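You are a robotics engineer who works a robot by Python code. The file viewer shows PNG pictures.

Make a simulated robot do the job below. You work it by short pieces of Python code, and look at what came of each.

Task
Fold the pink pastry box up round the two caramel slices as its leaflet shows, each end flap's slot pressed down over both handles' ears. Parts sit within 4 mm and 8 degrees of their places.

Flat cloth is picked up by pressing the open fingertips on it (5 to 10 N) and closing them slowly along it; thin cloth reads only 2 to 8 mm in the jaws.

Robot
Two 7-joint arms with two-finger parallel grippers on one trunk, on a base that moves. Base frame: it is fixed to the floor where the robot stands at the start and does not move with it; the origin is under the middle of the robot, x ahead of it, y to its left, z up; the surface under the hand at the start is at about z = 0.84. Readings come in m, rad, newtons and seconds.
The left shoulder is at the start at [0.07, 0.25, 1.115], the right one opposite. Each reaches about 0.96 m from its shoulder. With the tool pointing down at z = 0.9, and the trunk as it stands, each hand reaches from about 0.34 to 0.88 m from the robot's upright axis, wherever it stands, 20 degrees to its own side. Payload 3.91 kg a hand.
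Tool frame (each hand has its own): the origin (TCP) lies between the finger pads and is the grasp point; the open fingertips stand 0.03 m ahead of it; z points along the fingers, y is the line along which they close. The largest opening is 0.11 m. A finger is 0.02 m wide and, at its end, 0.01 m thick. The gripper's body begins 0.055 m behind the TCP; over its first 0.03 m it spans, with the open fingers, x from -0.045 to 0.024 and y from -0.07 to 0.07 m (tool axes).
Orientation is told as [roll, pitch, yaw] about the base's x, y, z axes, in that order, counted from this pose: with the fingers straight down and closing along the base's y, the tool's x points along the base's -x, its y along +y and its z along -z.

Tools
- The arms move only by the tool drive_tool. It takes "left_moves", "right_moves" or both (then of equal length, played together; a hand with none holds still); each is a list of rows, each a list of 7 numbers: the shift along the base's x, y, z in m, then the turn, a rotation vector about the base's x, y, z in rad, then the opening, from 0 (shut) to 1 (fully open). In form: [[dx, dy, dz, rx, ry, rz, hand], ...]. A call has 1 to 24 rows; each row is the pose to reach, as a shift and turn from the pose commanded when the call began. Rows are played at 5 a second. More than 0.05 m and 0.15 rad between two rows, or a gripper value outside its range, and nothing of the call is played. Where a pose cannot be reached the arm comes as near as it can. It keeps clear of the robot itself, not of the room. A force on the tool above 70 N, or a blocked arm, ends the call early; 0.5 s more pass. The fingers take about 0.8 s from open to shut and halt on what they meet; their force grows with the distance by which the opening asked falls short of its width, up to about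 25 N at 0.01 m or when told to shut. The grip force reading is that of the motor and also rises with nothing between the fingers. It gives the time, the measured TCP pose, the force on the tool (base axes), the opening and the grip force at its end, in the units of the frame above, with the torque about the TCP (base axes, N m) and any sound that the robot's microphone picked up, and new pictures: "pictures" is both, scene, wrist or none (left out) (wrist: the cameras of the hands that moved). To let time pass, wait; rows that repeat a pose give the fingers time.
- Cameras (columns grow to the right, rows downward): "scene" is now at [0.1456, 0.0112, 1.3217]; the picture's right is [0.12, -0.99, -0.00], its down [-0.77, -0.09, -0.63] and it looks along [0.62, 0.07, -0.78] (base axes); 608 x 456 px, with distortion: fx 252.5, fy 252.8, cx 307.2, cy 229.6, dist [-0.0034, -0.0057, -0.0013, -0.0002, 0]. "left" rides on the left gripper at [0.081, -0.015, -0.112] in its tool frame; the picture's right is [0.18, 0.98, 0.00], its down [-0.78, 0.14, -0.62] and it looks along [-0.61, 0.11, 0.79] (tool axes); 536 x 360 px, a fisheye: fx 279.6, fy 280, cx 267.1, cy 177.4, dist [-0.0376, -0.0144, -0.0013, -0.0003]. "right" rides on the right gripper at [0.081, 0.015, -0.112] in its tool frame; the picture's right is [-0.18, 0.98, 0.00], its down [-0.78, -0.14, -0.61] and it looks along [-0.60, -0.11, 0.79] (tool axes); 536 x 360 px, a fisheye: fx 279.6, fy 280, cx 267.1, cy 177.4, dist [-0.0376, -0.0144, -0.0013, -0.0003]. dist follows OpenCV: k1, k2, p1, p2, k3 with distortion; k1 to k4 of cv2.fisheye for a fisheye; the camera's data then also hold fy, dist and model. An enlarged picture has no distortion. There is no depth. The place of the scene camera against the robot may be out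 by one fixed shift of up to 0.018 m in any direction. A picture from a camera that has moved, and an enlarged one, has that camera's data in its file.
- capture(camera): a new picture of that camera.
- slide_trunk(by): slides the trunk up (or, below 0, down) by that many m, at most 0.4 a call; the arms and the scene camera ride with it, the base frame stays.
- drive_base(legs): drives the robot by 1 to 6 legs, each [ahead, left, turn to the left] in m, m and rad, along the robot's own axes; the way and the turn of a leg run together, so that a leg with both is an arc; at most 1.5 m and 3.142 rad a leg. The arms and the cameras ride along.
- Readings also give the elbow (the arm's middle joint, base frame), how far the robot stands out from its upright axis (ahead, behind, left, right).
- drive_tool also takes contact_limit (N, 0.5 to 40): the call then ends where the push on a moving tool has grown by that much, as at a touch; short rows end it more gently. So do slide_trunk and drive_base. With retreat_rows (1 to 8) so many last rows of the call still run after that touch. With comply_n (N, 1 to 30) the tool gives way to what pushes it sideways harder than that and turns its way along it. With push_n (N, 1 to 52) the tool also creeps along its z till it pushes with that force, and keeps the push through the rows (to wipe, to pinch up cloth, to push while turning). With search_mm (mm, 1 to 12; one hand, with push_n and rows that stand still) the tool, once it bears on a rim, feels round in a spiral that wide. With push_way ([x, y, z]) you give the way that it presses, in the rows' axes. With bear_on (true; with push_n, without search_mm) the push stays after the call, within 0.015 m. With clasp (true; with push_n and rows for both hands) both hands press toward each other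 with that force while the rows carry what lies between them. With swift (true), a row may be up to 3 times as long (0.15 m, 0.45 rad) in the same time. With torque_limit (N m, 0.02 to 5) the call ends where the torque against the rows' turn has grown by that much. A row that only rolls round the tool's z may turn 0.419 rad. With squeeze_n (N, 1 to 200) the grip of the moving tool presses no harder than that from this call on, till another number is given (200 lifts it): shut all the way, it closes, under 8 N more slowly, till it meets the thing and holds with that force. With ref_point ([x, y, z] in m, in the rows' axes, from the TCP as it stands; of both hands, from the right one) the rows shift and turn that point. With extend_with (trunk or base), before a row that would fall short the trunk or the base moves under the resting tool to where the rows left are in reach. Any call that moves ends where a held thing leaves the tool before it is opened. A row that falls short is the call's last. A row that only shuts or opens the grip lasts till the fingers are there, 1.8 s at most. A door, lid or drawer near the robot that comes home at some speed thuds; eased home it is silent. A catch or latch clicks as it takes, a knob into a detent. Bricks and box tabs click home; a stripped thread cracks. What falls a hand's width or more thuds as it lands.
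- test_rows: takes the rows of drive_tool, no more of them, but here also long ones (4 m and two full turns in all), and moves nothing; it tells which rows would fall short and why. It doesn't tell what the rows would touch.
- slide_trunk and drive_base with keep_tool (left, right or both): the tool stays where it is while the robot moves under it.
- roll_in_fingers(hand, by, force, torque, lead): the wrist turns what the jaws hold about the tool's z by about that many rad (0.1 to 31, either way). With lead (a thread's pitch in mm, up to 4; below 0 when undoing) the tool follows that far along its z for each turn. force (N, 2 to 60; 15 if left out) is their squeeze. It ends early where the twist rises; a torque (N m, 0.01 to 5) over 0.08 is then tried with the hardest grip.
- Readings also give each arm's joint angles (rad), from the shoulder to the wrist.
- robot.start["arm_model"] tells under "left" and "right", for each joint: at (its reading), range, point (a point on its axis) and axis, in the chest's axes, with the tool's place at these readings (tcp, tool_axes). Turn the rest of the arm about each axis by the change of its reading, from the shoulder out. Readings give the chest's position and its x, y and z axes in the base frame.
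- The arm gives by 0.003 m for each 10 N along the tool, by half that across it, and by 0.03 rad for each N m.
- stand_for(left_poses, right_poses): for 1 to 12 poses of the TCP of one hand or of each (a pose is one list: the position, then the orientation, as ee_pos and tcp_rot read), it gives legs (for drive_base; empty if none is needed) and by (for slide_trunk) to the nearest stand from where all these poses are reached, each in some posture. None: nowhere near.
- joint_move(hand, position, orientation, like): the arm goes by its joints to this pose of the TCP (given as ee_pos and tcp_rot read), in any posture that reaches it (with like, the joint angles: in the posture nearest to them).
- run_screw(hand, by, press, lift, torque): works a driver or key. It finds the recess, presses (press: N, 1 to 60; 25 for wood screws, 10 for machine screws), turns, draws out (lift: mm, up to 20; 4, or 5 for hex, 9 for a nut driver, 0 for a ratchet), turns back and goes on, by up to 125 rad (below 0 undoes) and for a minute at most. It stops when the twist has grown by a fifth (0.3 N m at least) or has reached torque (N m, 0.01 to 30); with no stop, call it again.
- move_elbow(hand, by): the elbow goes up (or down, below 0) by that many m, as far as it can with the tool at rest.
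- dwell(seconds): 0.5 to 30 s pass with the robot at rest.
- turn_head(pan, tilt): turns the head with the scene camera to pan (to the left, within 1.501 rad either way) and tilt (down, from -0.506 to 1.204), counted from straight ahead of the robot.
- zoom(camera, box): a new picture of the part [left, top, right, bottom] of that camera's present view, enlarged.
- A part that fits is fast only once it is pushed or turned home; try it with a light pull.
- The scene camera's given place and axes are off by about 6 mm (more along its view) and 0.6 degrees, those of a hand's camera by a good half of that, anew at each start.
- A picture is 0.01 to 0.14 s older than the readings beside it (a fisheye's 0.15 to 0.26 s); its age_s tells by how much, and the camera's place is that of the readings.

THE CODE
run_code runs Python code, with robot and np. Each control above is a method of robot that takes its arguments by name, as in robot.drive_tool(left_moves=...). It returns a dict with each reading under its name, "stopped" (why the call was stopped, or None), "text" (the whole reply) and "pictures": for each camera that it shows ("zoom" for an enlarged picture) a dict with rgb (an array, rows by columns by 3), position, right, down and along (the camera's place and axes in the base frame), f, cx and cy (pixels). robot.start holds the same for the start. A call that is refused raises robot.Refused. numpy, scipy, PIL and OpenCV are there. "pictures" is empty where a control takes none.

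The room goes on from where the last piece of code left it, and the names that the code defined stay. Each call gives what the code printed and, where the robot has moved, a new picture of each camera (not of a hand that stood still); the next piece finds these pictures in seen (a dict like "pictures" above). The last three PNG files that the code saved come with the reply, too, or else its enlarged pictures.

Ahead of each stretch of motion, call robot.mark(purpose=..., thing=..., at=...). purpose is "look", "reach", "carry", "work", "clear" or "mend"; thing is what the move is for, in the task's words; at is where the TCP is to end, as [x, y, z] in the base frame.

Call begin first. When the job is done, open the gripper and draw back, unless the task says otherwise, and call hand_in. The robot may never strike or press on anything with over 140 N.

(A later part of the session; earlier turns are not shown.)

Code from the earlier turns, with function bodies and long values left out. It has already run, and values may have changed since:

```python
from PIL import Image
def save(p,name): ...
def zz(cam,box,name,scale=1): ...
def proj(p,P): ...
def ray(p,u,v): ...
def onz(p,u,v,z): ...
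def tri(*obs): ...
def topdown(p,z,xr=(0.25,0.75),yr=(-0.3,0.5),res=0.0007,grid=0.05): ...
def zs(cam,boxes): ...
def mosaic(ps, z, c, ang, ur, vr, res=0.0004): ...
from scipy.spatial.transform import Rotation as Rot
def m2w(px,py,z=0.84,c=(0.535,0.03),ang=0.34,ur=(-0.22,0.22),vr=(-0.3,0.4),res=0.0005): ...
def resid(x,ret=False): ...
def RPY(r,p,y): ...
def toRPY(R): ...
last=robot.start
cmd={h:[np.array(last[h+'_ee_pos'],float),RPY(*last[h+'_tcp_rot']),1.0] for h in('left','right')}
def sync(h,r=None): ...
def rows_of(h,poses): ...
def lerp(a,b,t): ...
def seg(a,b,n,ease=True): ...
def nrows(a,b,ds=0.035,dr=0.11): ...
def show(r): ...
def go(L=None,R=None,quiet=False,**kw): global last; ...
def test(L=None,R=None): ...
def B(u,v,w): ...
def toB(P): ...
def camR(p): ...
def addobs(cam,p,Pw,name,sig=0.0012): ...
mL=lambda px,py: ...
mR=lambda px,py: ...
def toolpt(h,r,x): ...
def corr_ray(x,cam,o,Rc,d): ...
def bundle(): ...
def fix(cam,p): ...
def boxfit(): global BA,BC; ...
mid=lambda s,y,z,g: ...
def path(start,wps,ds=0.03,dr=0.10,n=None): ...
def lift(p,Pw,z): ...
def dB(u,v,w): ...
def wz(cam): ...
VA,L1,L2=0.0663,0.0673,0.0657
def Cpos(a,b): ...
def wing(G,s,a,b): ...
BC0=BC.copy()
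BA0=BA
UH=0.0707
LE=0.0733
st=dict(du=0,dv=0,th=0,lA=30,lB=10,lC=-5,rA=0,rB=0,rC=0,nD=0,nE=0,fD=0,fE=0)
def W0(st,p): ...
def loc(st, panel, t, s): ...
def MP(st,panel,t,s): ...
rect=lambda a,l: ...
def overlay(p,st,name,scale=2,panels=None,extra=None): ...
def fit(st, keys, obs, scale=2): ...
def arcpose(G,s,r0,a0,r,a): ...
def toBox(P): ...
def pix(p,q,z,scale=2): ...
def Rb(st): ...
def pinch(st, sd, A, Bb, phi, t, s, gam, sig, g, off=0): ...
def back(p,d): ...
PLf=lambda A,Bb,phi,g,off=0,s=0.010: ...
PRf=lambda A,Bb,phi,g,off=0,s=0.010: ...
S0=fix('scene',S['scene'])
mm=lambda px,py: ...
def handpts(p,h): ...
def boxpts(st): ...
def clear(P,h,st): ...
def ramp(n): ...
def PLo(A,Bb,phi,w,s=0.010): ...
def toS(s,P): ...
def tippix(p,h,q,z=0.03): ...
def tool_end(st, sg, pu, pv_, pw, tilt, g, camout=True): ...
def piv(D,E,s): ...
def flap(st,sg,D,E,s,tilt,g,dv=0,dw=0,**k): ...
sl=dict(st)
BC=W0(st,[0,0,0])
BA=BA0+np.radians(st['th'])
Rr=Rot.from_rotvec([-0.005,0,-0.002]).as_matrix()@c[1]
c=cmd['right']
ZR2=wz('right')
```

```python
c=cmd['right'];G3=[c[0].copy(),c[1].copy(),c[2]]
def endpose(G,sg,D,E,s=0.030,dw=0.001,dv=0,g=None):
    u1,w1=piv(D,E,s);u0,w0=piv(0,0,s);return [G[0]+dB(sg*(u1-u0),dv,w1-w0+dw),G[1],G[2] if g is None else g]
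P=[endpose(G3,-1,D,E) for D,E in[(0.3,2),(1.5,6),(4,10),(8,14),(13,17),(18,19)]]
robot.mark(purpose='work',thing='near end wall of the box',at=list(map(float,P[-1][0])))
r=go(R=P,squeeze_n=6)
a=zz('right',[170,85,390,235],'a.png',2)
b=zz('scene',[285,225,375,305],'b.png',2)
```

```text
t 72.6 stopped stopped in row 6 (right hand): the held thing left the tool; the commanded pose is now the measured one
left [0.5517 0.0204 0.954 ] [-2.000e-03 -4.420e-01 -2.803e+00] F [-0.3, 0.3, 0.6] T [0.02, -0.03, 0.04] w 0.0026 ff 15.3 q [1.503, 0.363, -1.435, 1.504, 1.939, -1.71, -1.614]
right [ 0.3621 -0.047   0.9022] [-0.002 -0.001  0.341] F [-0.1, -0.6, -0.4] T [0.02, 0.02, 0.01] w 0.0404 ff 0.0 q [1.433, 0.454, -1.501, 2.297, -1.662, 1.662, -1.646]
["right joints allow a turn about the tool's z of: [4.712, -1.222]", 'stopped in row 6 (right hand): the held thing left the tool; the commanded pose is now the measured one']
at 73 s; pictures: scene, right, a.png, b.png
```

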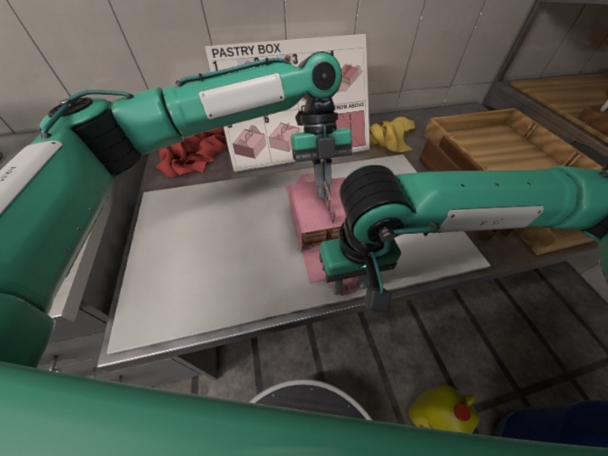

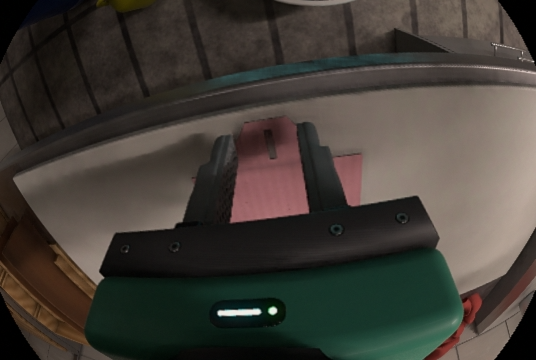

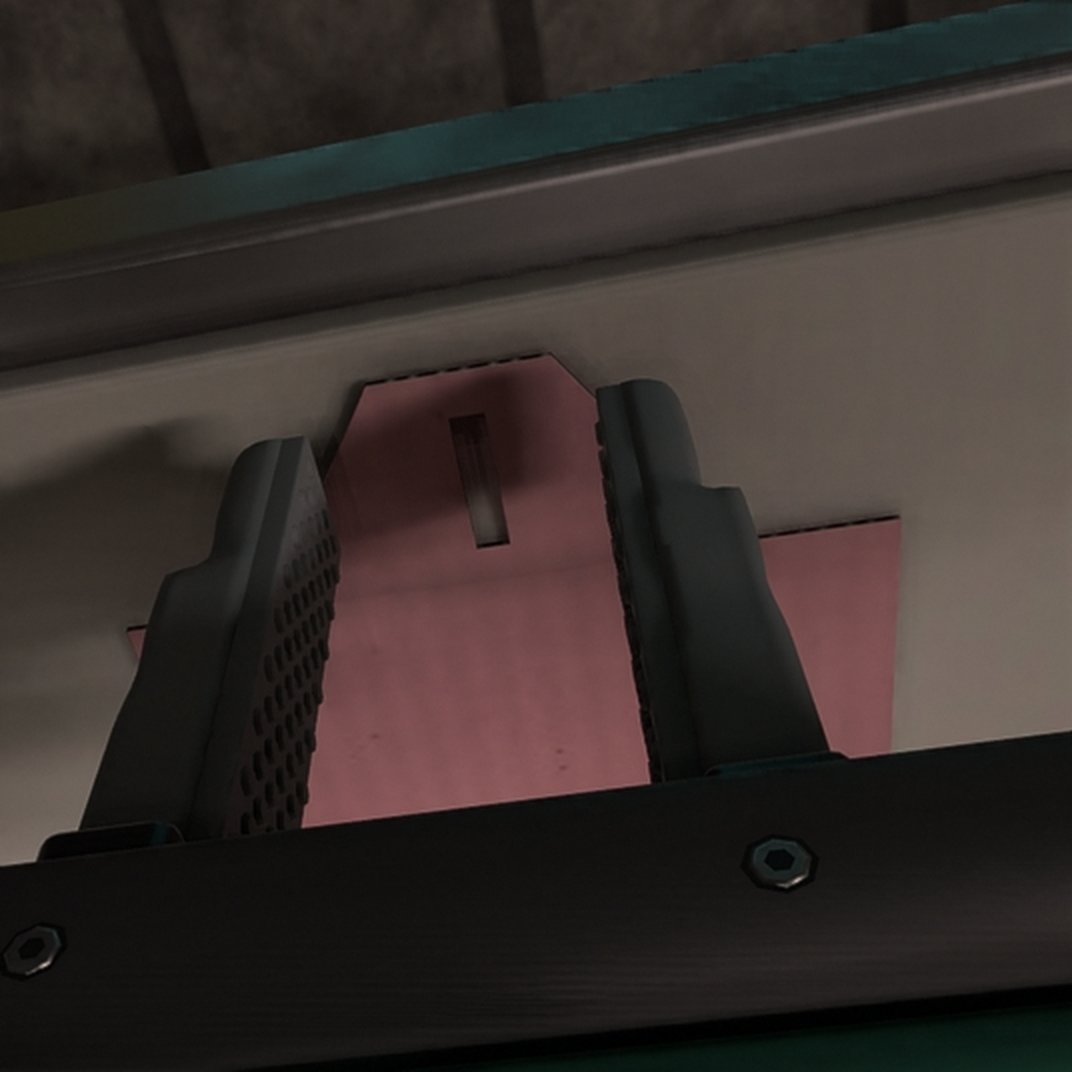

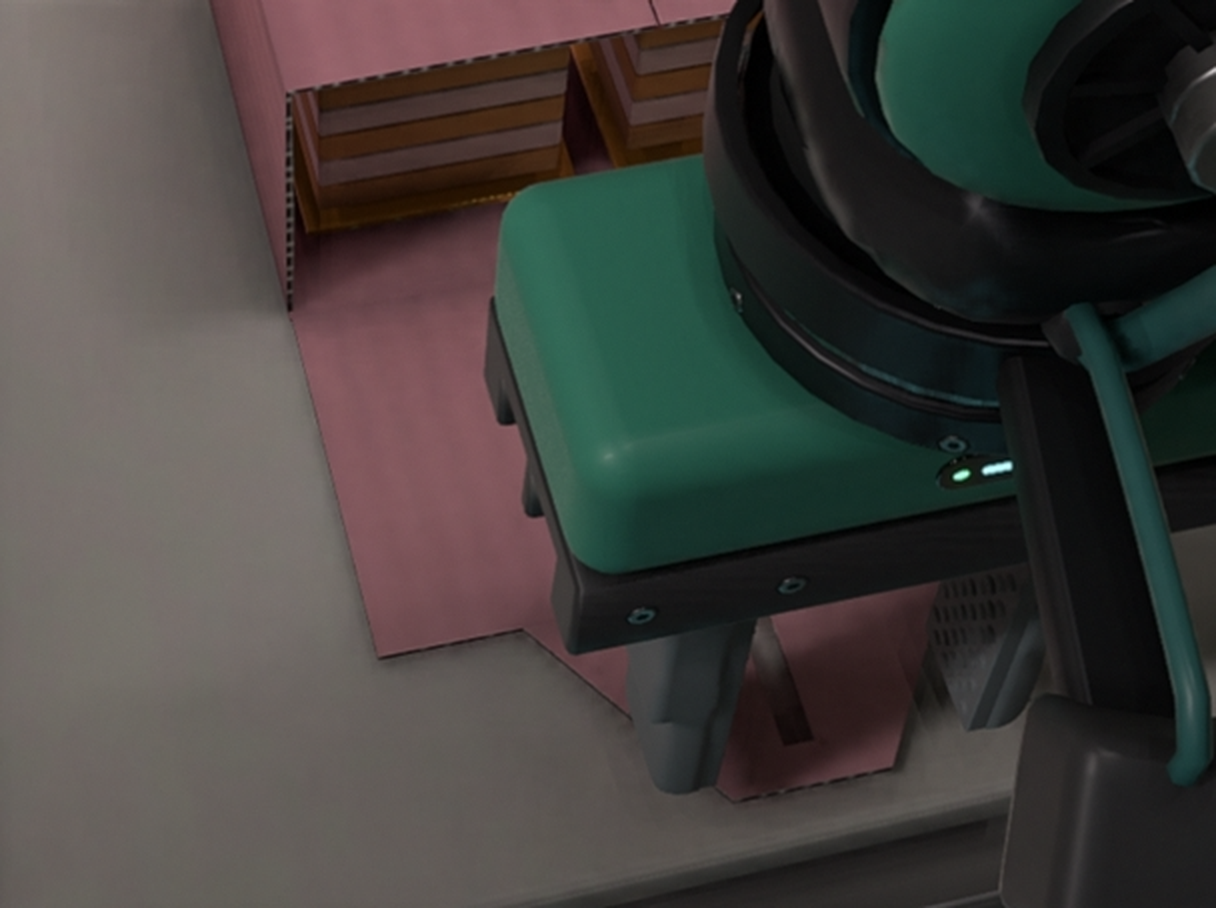

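```python
sync('right')
def ramp_pose(st,sg,D,E,ov,tilt,g,dn=0,dv=0,**k):
    # tab's tip edge lies ov up the fingers' side from their tip corner
    u_,w_=piv(D,E,0.0395);t=np.radians(tilt)
    return tool_end(st,sg,sg*(u_-ov*np.sin(t)-dn*np.cos(t)),dv,w_-ov*np.cos(t)+dn*np.sin(t),tilt,g,**k)
for tl in(25,18,10):
    pre=tool_end(st,-1,-0.192,0,0.002+0.02*np.sin(np.radians(tl)),tl,0.13)
    print(tl,pre[0]);test(R=[pre,ramp_pose(st,-1,20,5,0.013,tl,0.13),ramp_pose(st,-1,55,5,0.013,tl,0.13),flap(st,-1,90,0,0.027,tl,0.13),flap(st,-1,90,90,0.034,5,0.13)])
pl=fix('right',robot.capture(camera='right')['pictures']['right'])
SN=fix('scene',robot.capture(camera='scene')['pictures']['scene'])
f1,f2=onz(S0,234,172,0.841),onz(S0,369,151,0.841);print(toBox(f1),toBox(f2))
# top corners share v with the foot corners
for q,f in(((206,47),f1),((366,35),f2)):
    o,d=ray(S0,*q);ob=toBox(o);db=toBox(o+d)-ob;print((ob+db*(toBox(f)[1]-ob[1])/db[1]).round(3))
```

```text
25 [ 0.32880899 -0.05600255  0.8842548 ]
right hand would fall short: row 1, 2 (row 1: joint 4 at its end (1 is at the shoulder); short by 0.011 m and 0.105 rad; another posture of the arm reaches the last pose; with extend_with the robot looks for a place from which the rows are in reach)
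18 [ 0.33160132 -0.05501882  0.88446125]
every row is in reach
10 [ 0.33511331 -0.05378156  0.8841201 ]
every row is in reach
[ 0.24593073  0.19918969 -0.00983938] [ 0.26116573 -0.21821602 -0.00983938]
[0.358 0.199 0.262]
[ 0.422 -0.218  0.249]
at 73 s; pictures: scene
```

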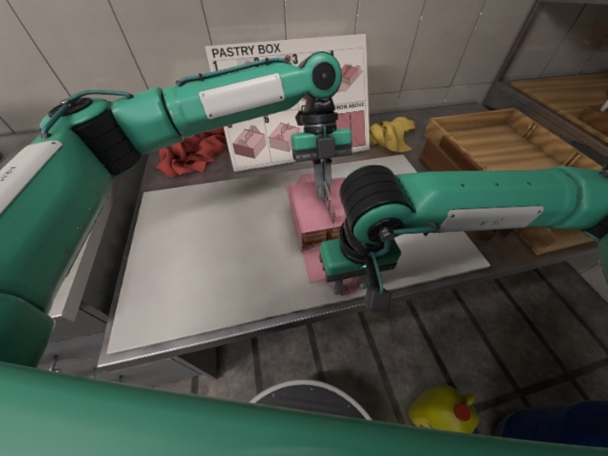

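```python
BC=W0(st,[0,0,0]);BA=BA0+np.radians(st['th'])
cr=cmd['right'];GL=[cmd['left'][0].copy(),cmd['left'][1].copy(),0]
def tipbox(G,pivot,deg):
    Rm=Rot.from_rotvec(dB(0,1,0)*np.radians(deg)).as_matrix();return [pivot+Rm@(G[0]-pivot),Rm@G[1],G[2]]
pvt=W0(sl,[UH,0,0])
print(toBox(pvt+Rot.from_rotvec(dB(0,1,0)*np.radians(5.5)).apply(W0(st,[-0.1835,0,0])-pvt)))
GAP=0.014/0.11
pre=tool_end(st,-1,-0.194,0,0.0065,15,GAP)
m=lerp(cr,pre,0.6);m[0]=m[0]+dB(-0.003,0,0.008)
PR=path(cr,[m,pre],n=5)
PL=[GL]*4+[tipbox(GL,pvt,5.5*t) for t in ramp(6)]
robot.mark(purpose='mend',thing='near end flap of the box',at=list(map(float,pre[0])))
r=go(PL,PR,squeeze_n=200)
a=zz('right',[170,20,390,235],'a.png',2)
b=zz('scene',[275,185,395,305],'b.png',2)
c=zz('left',[130,0,410,228],'c.png',2)
```

```text
[-1.82351180e-01 -6.93889390e-18  2.39170845e-02]
t 75.1 stopped None
left [0.5615 0.0238 0.958 ] [ 0.    -0.531 -2.804] F [0.4, 0.8, 1.9] T [0.05, -0.2, 0.07] w 0.0025 ff 24.5 q [1.484, 0.347, -1.41, 1.421, 2.0, -1.756, -1.662]
right [ 0.3329 -0.0541  0.8847] [ 0.003 -0.256  0.338] F [0.1, 0.4, -0.1] T [0.02, 0.01, 0.04] w 0.0138 ff 0.1 q [1.401, 0.457, -1.599, 2.499, -2.004, 1.662, -1.461]
["left joints allow a turn about the tool's z of: [1.396, -5.061]", "right joints allow a turn about the tool's z of: [4.538, -1.745]"]
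at 75 s; pictures: scene, right, left, a.png, b.png, c.png
```

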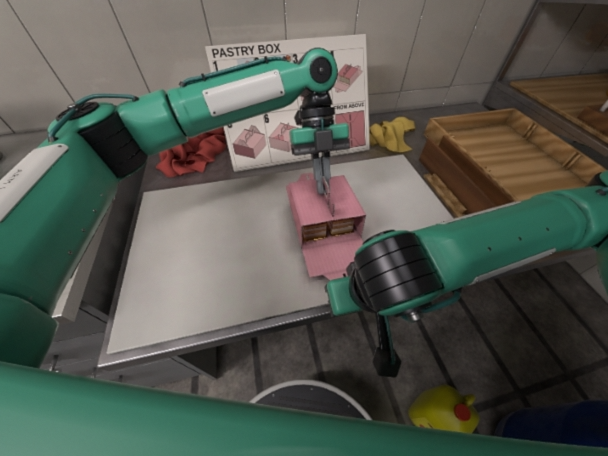

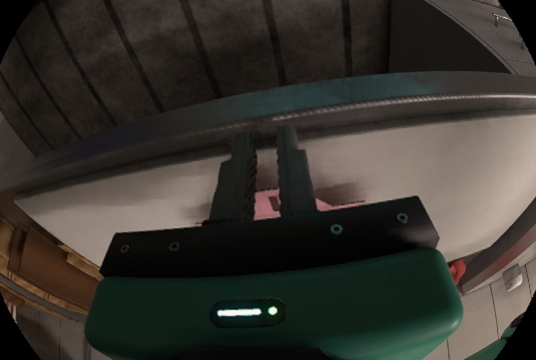

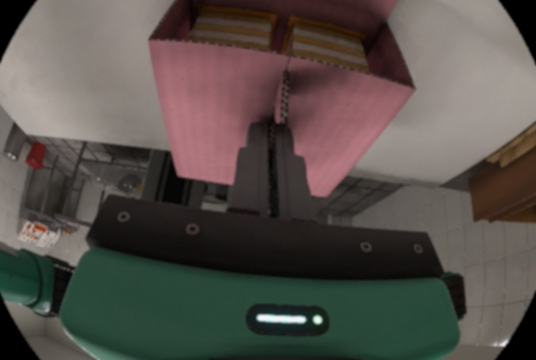

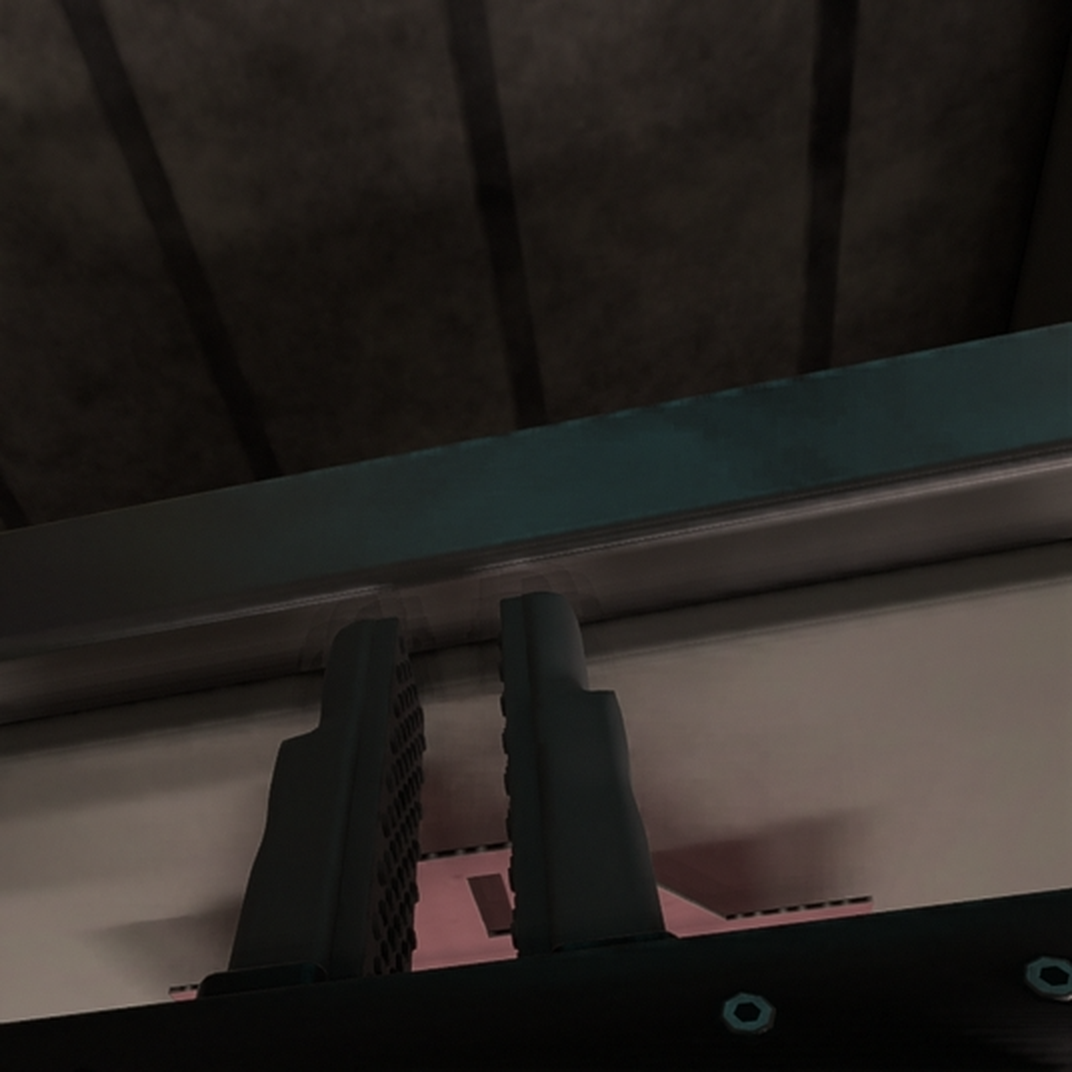

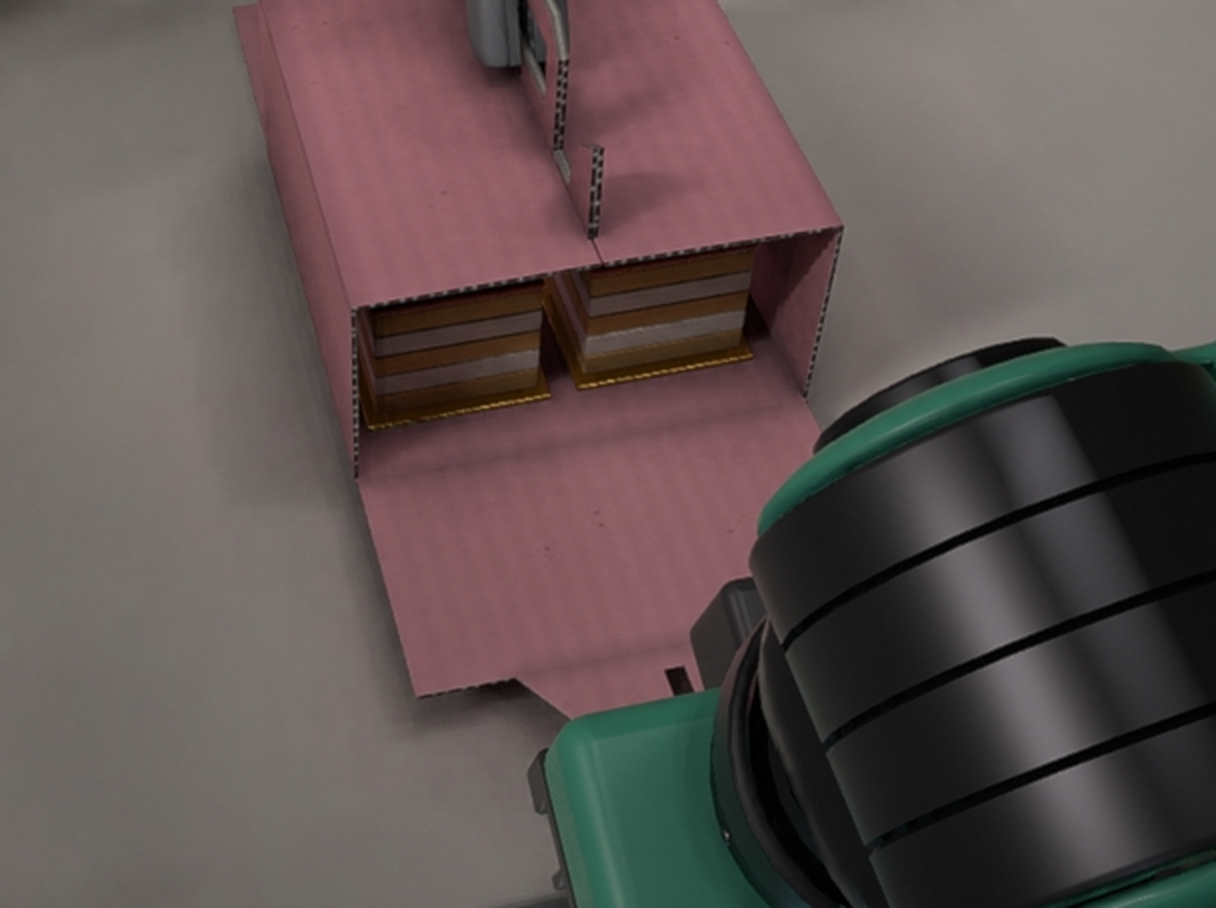

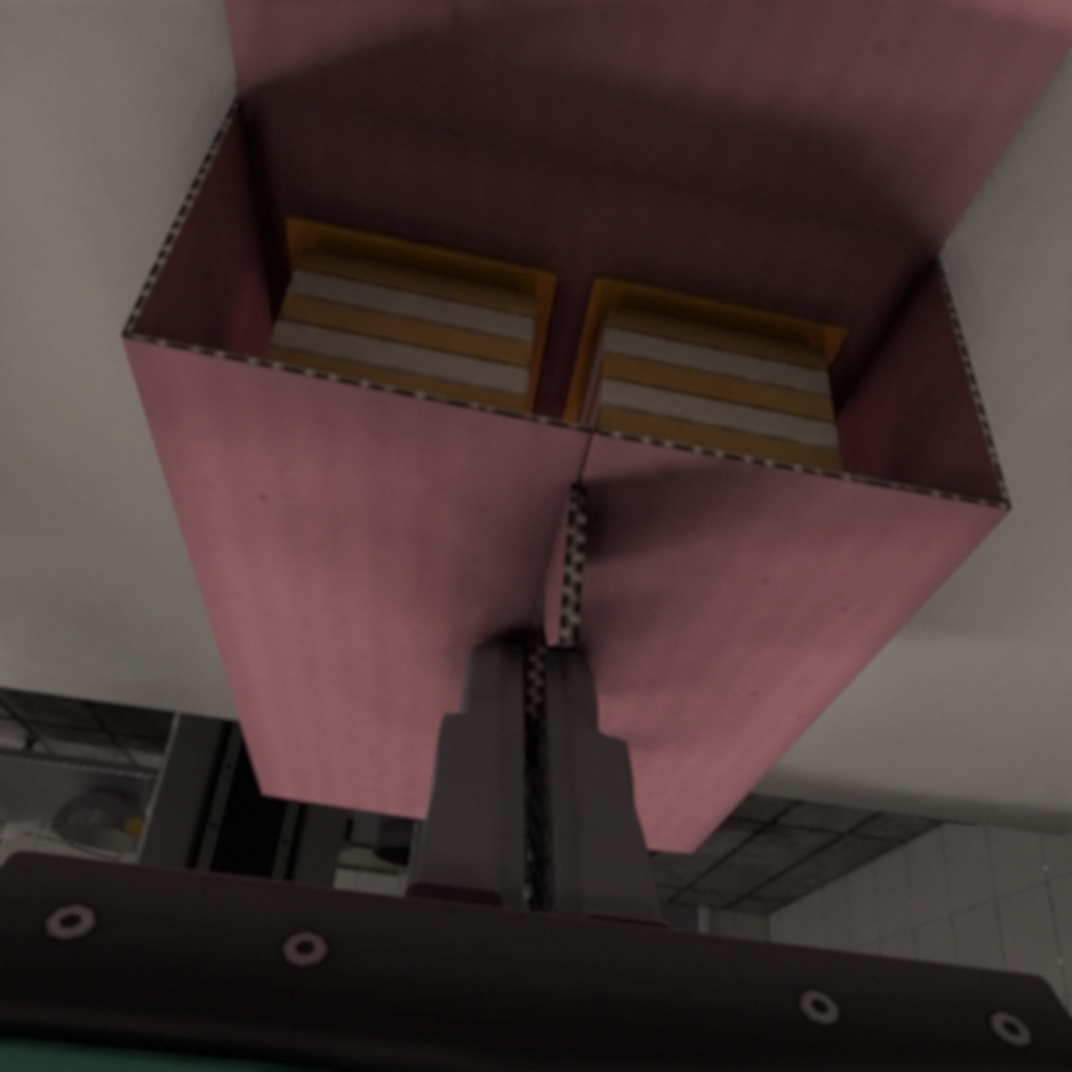

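```python
def W0(st,p):
    p=np.array(p,float);pit=np.radians(st.get('pit',0))
    if pit!=0:
        pv=np.array([st.get('pu',UH),0,0]);p=pv+Rot.from_rotvec([0,pit,0]).apply(p-pv)
    a=BA0+np.radians(st['th']);o=BC0+np.array([st['du']*np.cos(BA0)-st['dv']*np.sin(BA0),st['du']*np.sin(BA0)+st['dv']*np.cos(BA0),0])
    return o+np.array([p[0]*np.cos(a)-p[1]*np.sin(a),p[0]*np.sin(a)+p[1]*np.cos(a),p[2]])
pa=fix('right',a);pb=fix('scene',b)
s2=dict(st,pit=5.0)
ob=[(pb,(357,482),'F',-UH,VA),(pb,(807,400),'F',-UH,-VA),(pb,(352,308),'lA',-UH,L1),(pb,(843,226),'rA',-UH,L1),(pb,(416,697),'nD',0.066,LE),(pb,(517,680),'nD',0.04,LE),(pb,(675,668),'nE',0,0.007),(pb,(233,8),'fD',0.066,LE),(pb,(598,146),'lC',-0.06,0.0297)]
oa=[(pa,(872,903),'nD',0.066,LE),(pa,(170,992),'nD',-0.066,LE),(pa,(728,919),'nD',0.04,LE),(pa,(468,876),'nE',-0.003,0.032),(pa,(499,873),'nE',0.003,0.032),(pa,(489,936),'nE',-0.003,0.007)]
fit(s2,['du','dv','th','pit','nD','nE','fD'],ob+oa)
overlay(pa,s2,'a.png')
print('tab tip',toBox(MP(s2,'nE',0,0.0395)),'hinge D',toBox(MP(s2,'F',-UH,0)),'finger corner',toBox(toolpt('right',last,[-0.01,0,0.03])))
s3=dict(s2);fit(s3,['du','dv','nD','nE'],oa);print('tab tip',toBox(MP(s3,'nE',0,0.0395)))
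```

```text
{'du': 0.0017, 'dv': -0.0136, 'th': -1.0, 'pit': 5.4, 'nD': -1.0, 'nE': 3.0, 'fD': 5.0} res [ 2 -4  1 -5 -1  0  1 -2  3  1  1 -2  2  2  2  0 -4  6  2 -2  1  0  0  1
 -2  1  4 -1  0  0]
tab tip [-0.1819669  -0.00214962  0.02419746] hinge D [-0.06972099 -0.0017898   0.01339983] finger corner [-0.19198037  0.00051268  0.00737056]
{'du': 0.002, 'dv': -0.0138, 'nD': -1.1, 'nE': 3.1} res [ 1 -2  1  0 -1  1 -3  1  3 -1 -1  0]
tab tip [-0.18164291 -0.00229145  0.02394678]
at 75 s; pictures: a.png
```

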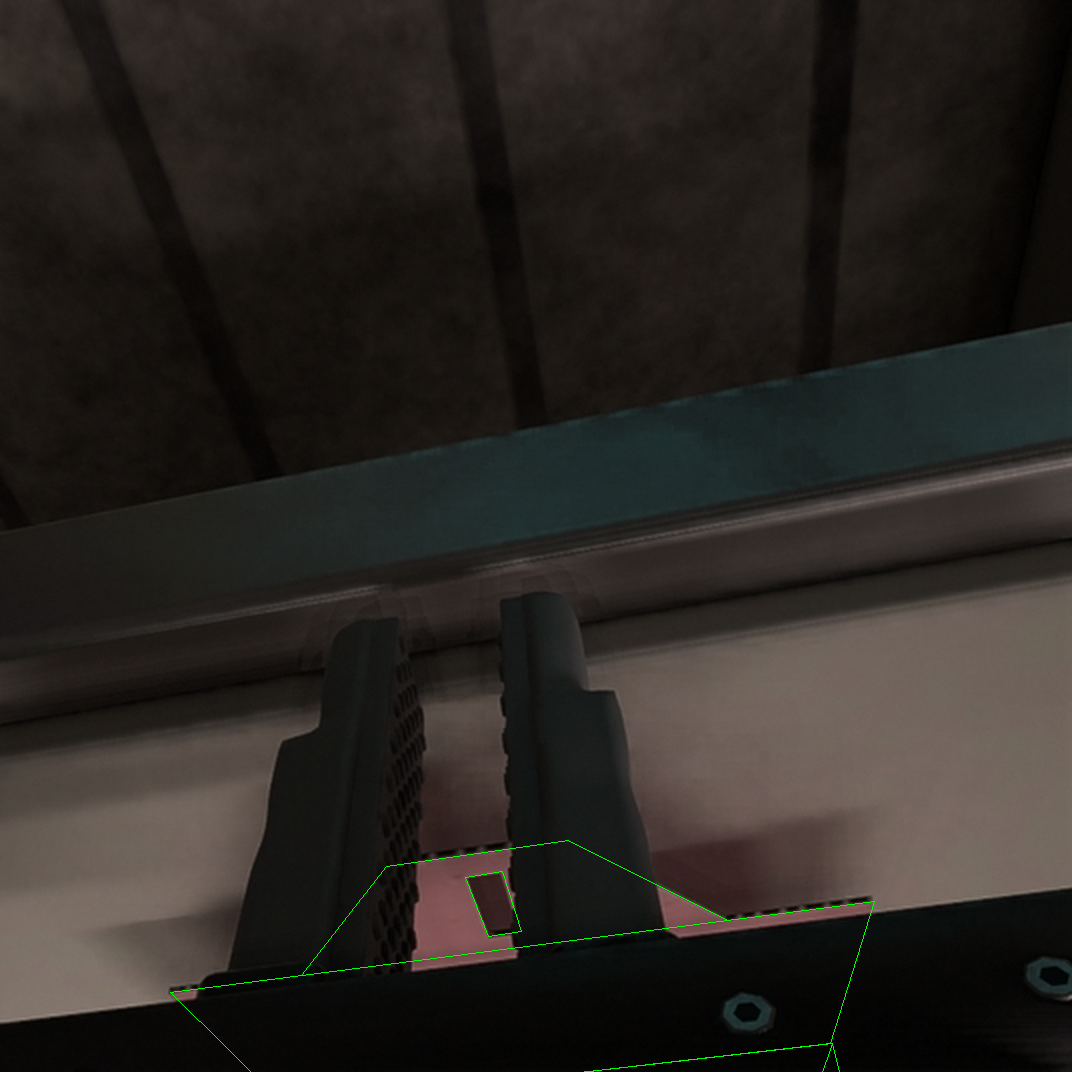

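```python
st.update(du=0.0017,dv=-0.0137,th=-1.0,pit=0)
BC=W0(st,[0,0,0]);BA=BA0+np.radians(st['th'])
def sweep(sg,pit,D,E,ov,tilt,g,dn=0.001,**k):
    e='n' if sg<0 else 'f'
    s=dict(st,pit=pit,pu=-sg*UH);s[e+'D']=D;s[e+'E']=E
    T=toBox(MP(s,e+'E',0,0.0395));t=np.radians(tilt)
    return tool_end(st,sg,T[0]-sg*(ov*np.sin(t)+dn*np.cos(t)),0,T[2]-ov*np.cos(t)+dn*np.sin(t),tilt,g,**k)
sync('right')
seq=[(5.4,-1,3,-0.007),(5.4,-1,3,-0.001),(5.4,0,5,0.0008),(5.4,3,8,0.001),(5.2,8,10,0.001),(4.5,15,11,0.001),(3.4,23,12,0.001),(2.1,31,12,0.001),(0.9,38,12,0.001),(0,44,12,0.001),(0,47,12,0.001)]
PR=[sweep(-1,p,D,E,0.017,15,GAP,dn) for p,D,E,dn in seq]
PL=[tipbox(GL,pvt,5.5*p/5.4) for p,D,E,dn in seq]
test(PL,PR)
robot.mark(purpose='work',thing='near end wall of the box',at=list(map(float,PR[-1][0])))
r=go(PL,PR,squeeze_n=200)
a=zz('right',[150,20,390,235],'a.png',2)
b=zz('scene',[275,185,395,305],'b.png',2)
```

```text
every row is in reach
t 77.8 stopped None
left [0.5526 0.0213 0.9524] [-0.005 -0.442 -2.798] F [1.7, 0.3, 1.7] T [-0.01, 0.02, 0.02] w 0.0025 ff 25.2 q [1.496, 0.361, -1.426, 1.504, 1.932, -1.717, -1.609]
right [ 0.384  -0.039   0.9491] [ 0.003 -0.264  0.338] F [-0.1, -0.2, -1.2] T [-0.02, 0.03, 0.01] w 0.0138 ff 0.3 q [1.52, 0.456, -1.452, 2.372, -1.803, 1.667, -1.593]
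["left joints allow a turn about the tool's z of: [1.396, -5.061]", "right joints allow a turn about the tool's z of: [4.712, -1.396]"]
at 78 s; pictures: scene, right, left, a.png, b.png
```

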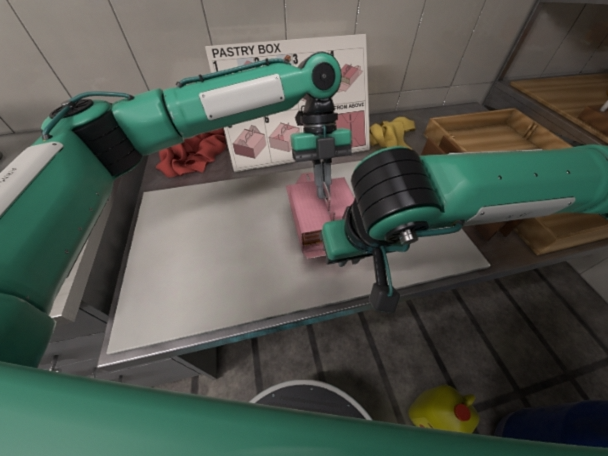

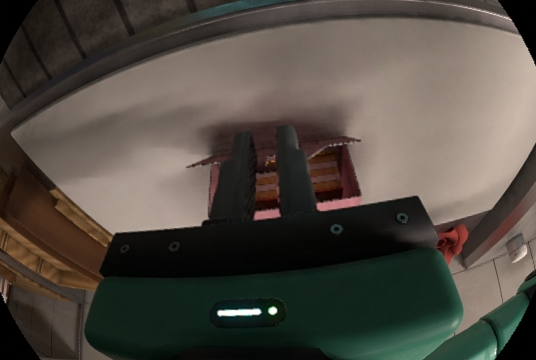

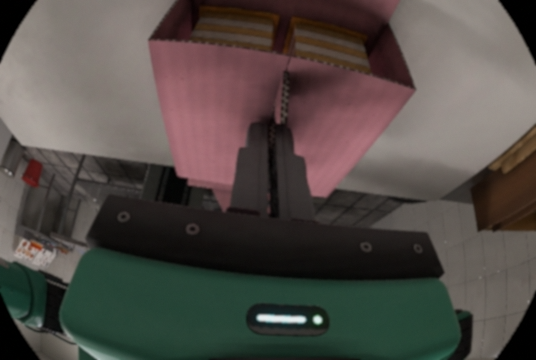

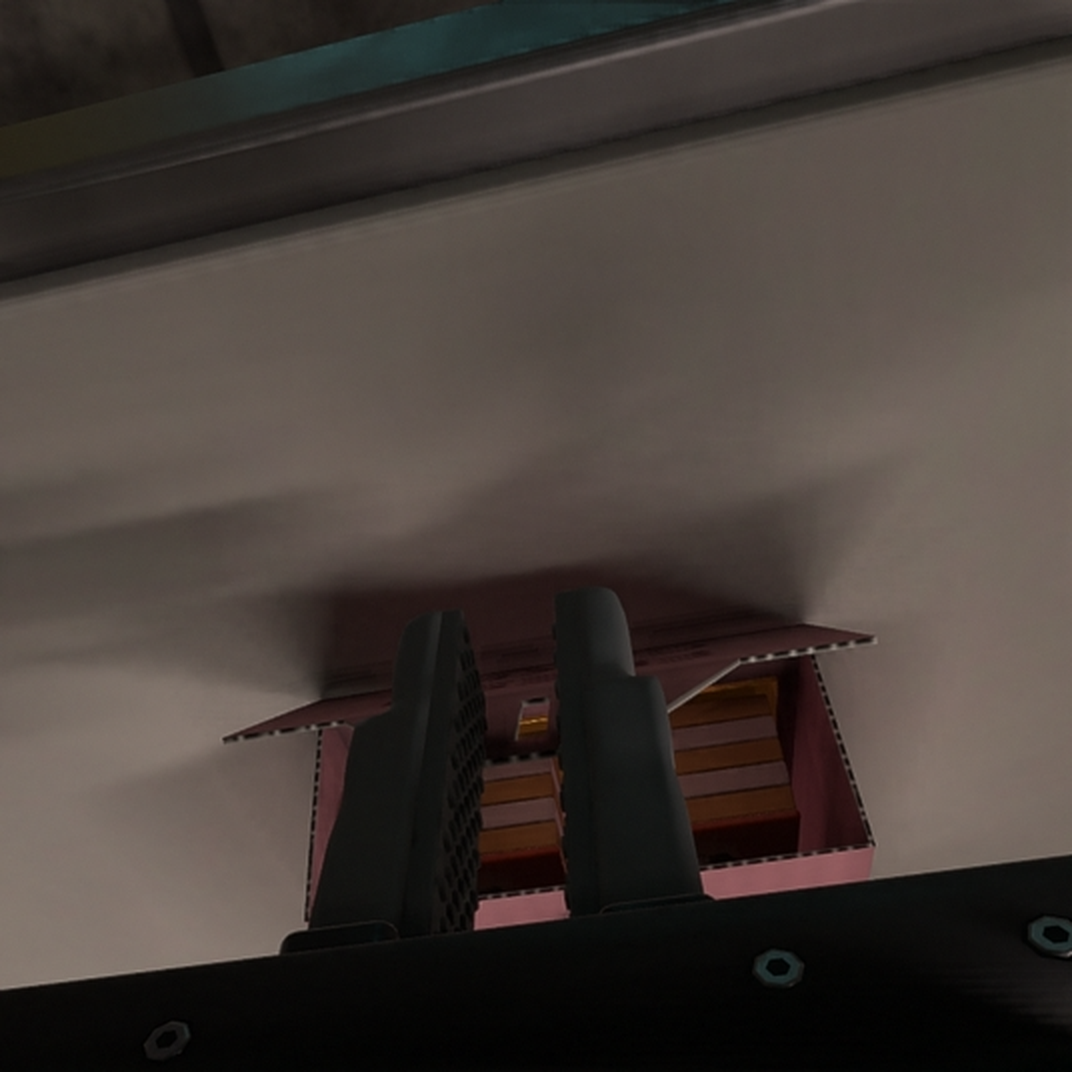

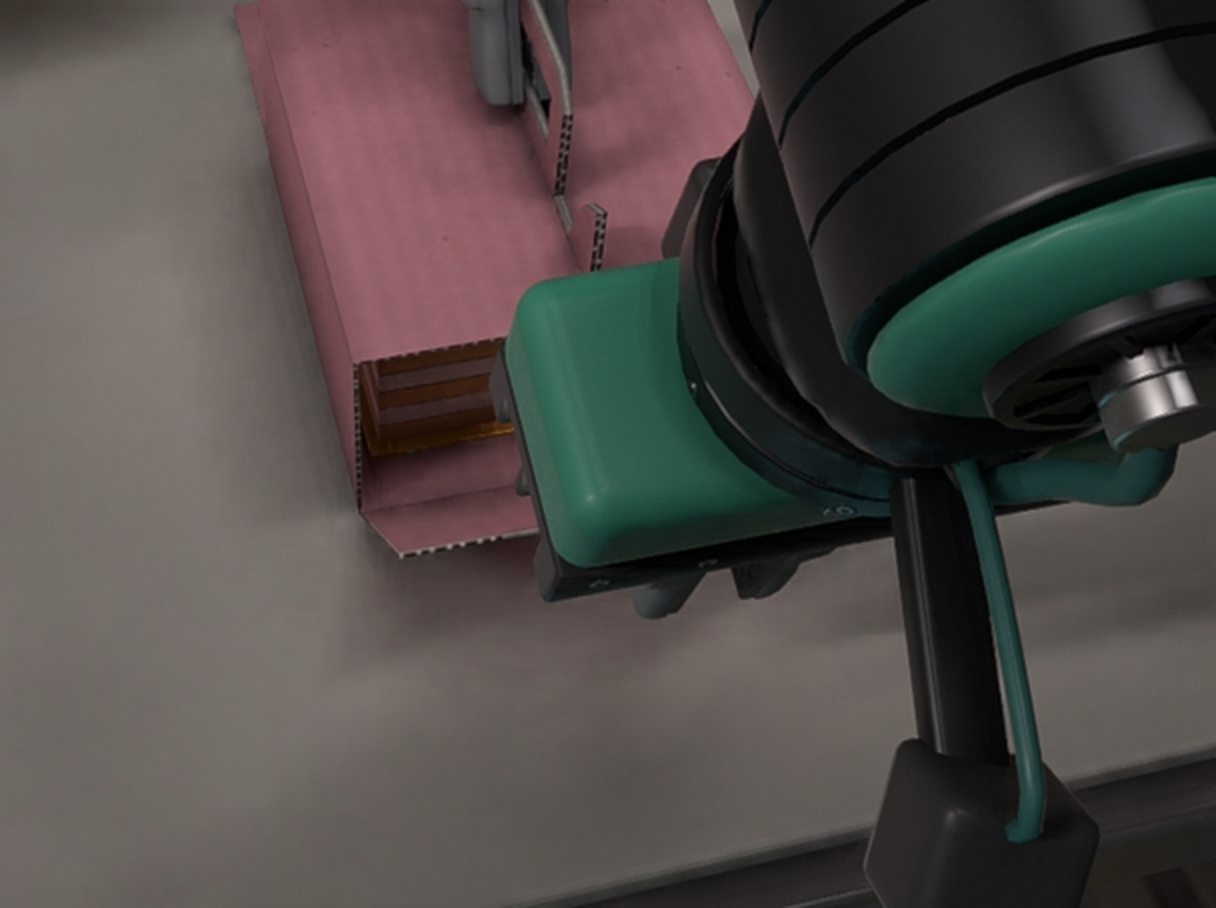

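```python
pa=fix('right',a);pb=fix('scene',b)
s2=dict(st,nD=48,nE=10)
oa=[(pa,(876,639),'nD',0.066,LE),(pa,(223,741),'nD',-0.066,LE),(pa,(804,623),'F',-UH,VA),(pa,(322,699),'F',-UH,-VA),(pa,(874,846),'lA',-UH,L1),(pa,(740,660),'nD',0.04,LE),(pa,(516,740),'nE',-0.003,0.032),(pa,(520,701),'nE',-0.003,0.007)]
fit(s2,['du','dv','th','nD','nE','lA'],oa)
Rt=RPY(*last['right_tcp_rot']);print('tip in tool',Rt.T@(MP(s2,'nE',0,0.0395)-last['right_ee_pos']))
ob=[(pb,(360,511),'F',-UH,VA),(pb,(356,363),'lA',-UH,L1),(pb,(400,556),'nD',0.066,LE),(pb,(236,5),'fD',0.066,LE),(pb,(601,211),'lC',-0.06,0.0297)]
s3=dict(s2);fit(s3,['du','dv','th','nD','lA'],ob)
print(toS(s2,toolpt('right',last,[-0.01,0,0.03])),toBox(cmd['right'][0]+cmd['right'][1]@[-0.01,0,0.03]))
```

```text
{'du': 0.0003, 'dv': -0.0135, 'th': -1.1, 'nD': 46.4, 'nE': 8.9, 'lA': 90.2} res [ 6 -1 -5  0  3  5 -3  5  0 -2  3  0 -4  0  1  2]
tip in tool [-0.00763959  0.00078508  0.01517711]
{'du': 0.0013, 'dv': -0.0137, 'th': -1.1, 'nD': 46.6, 'lA': 89.7} res [ 0 -4  0  0  1  0  0  2 -1  3]
[-0.13752846 -0.00074652  0.07190957] [-0.13566863  0.          0.07130441]
at 78 s; pictures: none, as the robot has not moved
```

```python
st.update(du=0.001,dv=-0.0136,th=-1.05)
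BC=W0(st,[0,0,0]);BA=BA0+np.radians(st['th'])
PR=[sweep(-1,0,D,9,0.015,15,GAP,0.0005) for D in(51,58,65)]+[flap(st,-1,D,E,0.025,15,GAP) for D,E in((73,8),(80,8),(86,8),(89,10),(89.5,14))]
print([toBox(p[0]).round(4).tolist() for p in PR])
robot.mark(purpose='work',thing='near end wall of the box',at=list(map(float,PR[-1][0])))
r=go(R=PR+[PR[-1]])
a=zz('right',[190,70,360,235],'a.png',2)
c=zz('right',[130,0,410,228],'c.png',2)
b=zz('scene',[275,165,385,275],'b.png',2)
```

```text
[[-0.1496, 0.0, 0.1032], [-0.138, 0.0, 0.1106], [-0.1256, 0.0, 0.1164], [-0.1135, -0.0, 0.1212], [-0.1017, 0.0, 0.1236], [-0.0915, 0.0, 0.1245], [-0.0855, -0.0, 0.1244], [-0.0829, -0.0, 0.124]]
t 79.8 stopped None
left [0.5524 0.0213 0.9523] [-0.005 -0.442 -2.798] F [0.5, 0.6, 0.6] T [0.01, 0.0, 0.02] w 0.0025 ff 25.0 q [1.496, 0.361, -1.426, 1.506, 1.932, -1.717, -1.609]
right [ 0.4505 -0.0147  0.9747] [ 0.003 -0.264  0.338] F [-0.8, -0.6, 0.1] T [0.02, 0.03, -0.02] w 0.0138 ff 0.1 q [1.557, 0.424, -1.419, 2.162, -1.765, 1.651, -1.766]
["right joints allow a turn about the tool's z of: [4.887, -1.222]"]
at 80 s; pictures: scene, right, a.png, c.png, b.png
```

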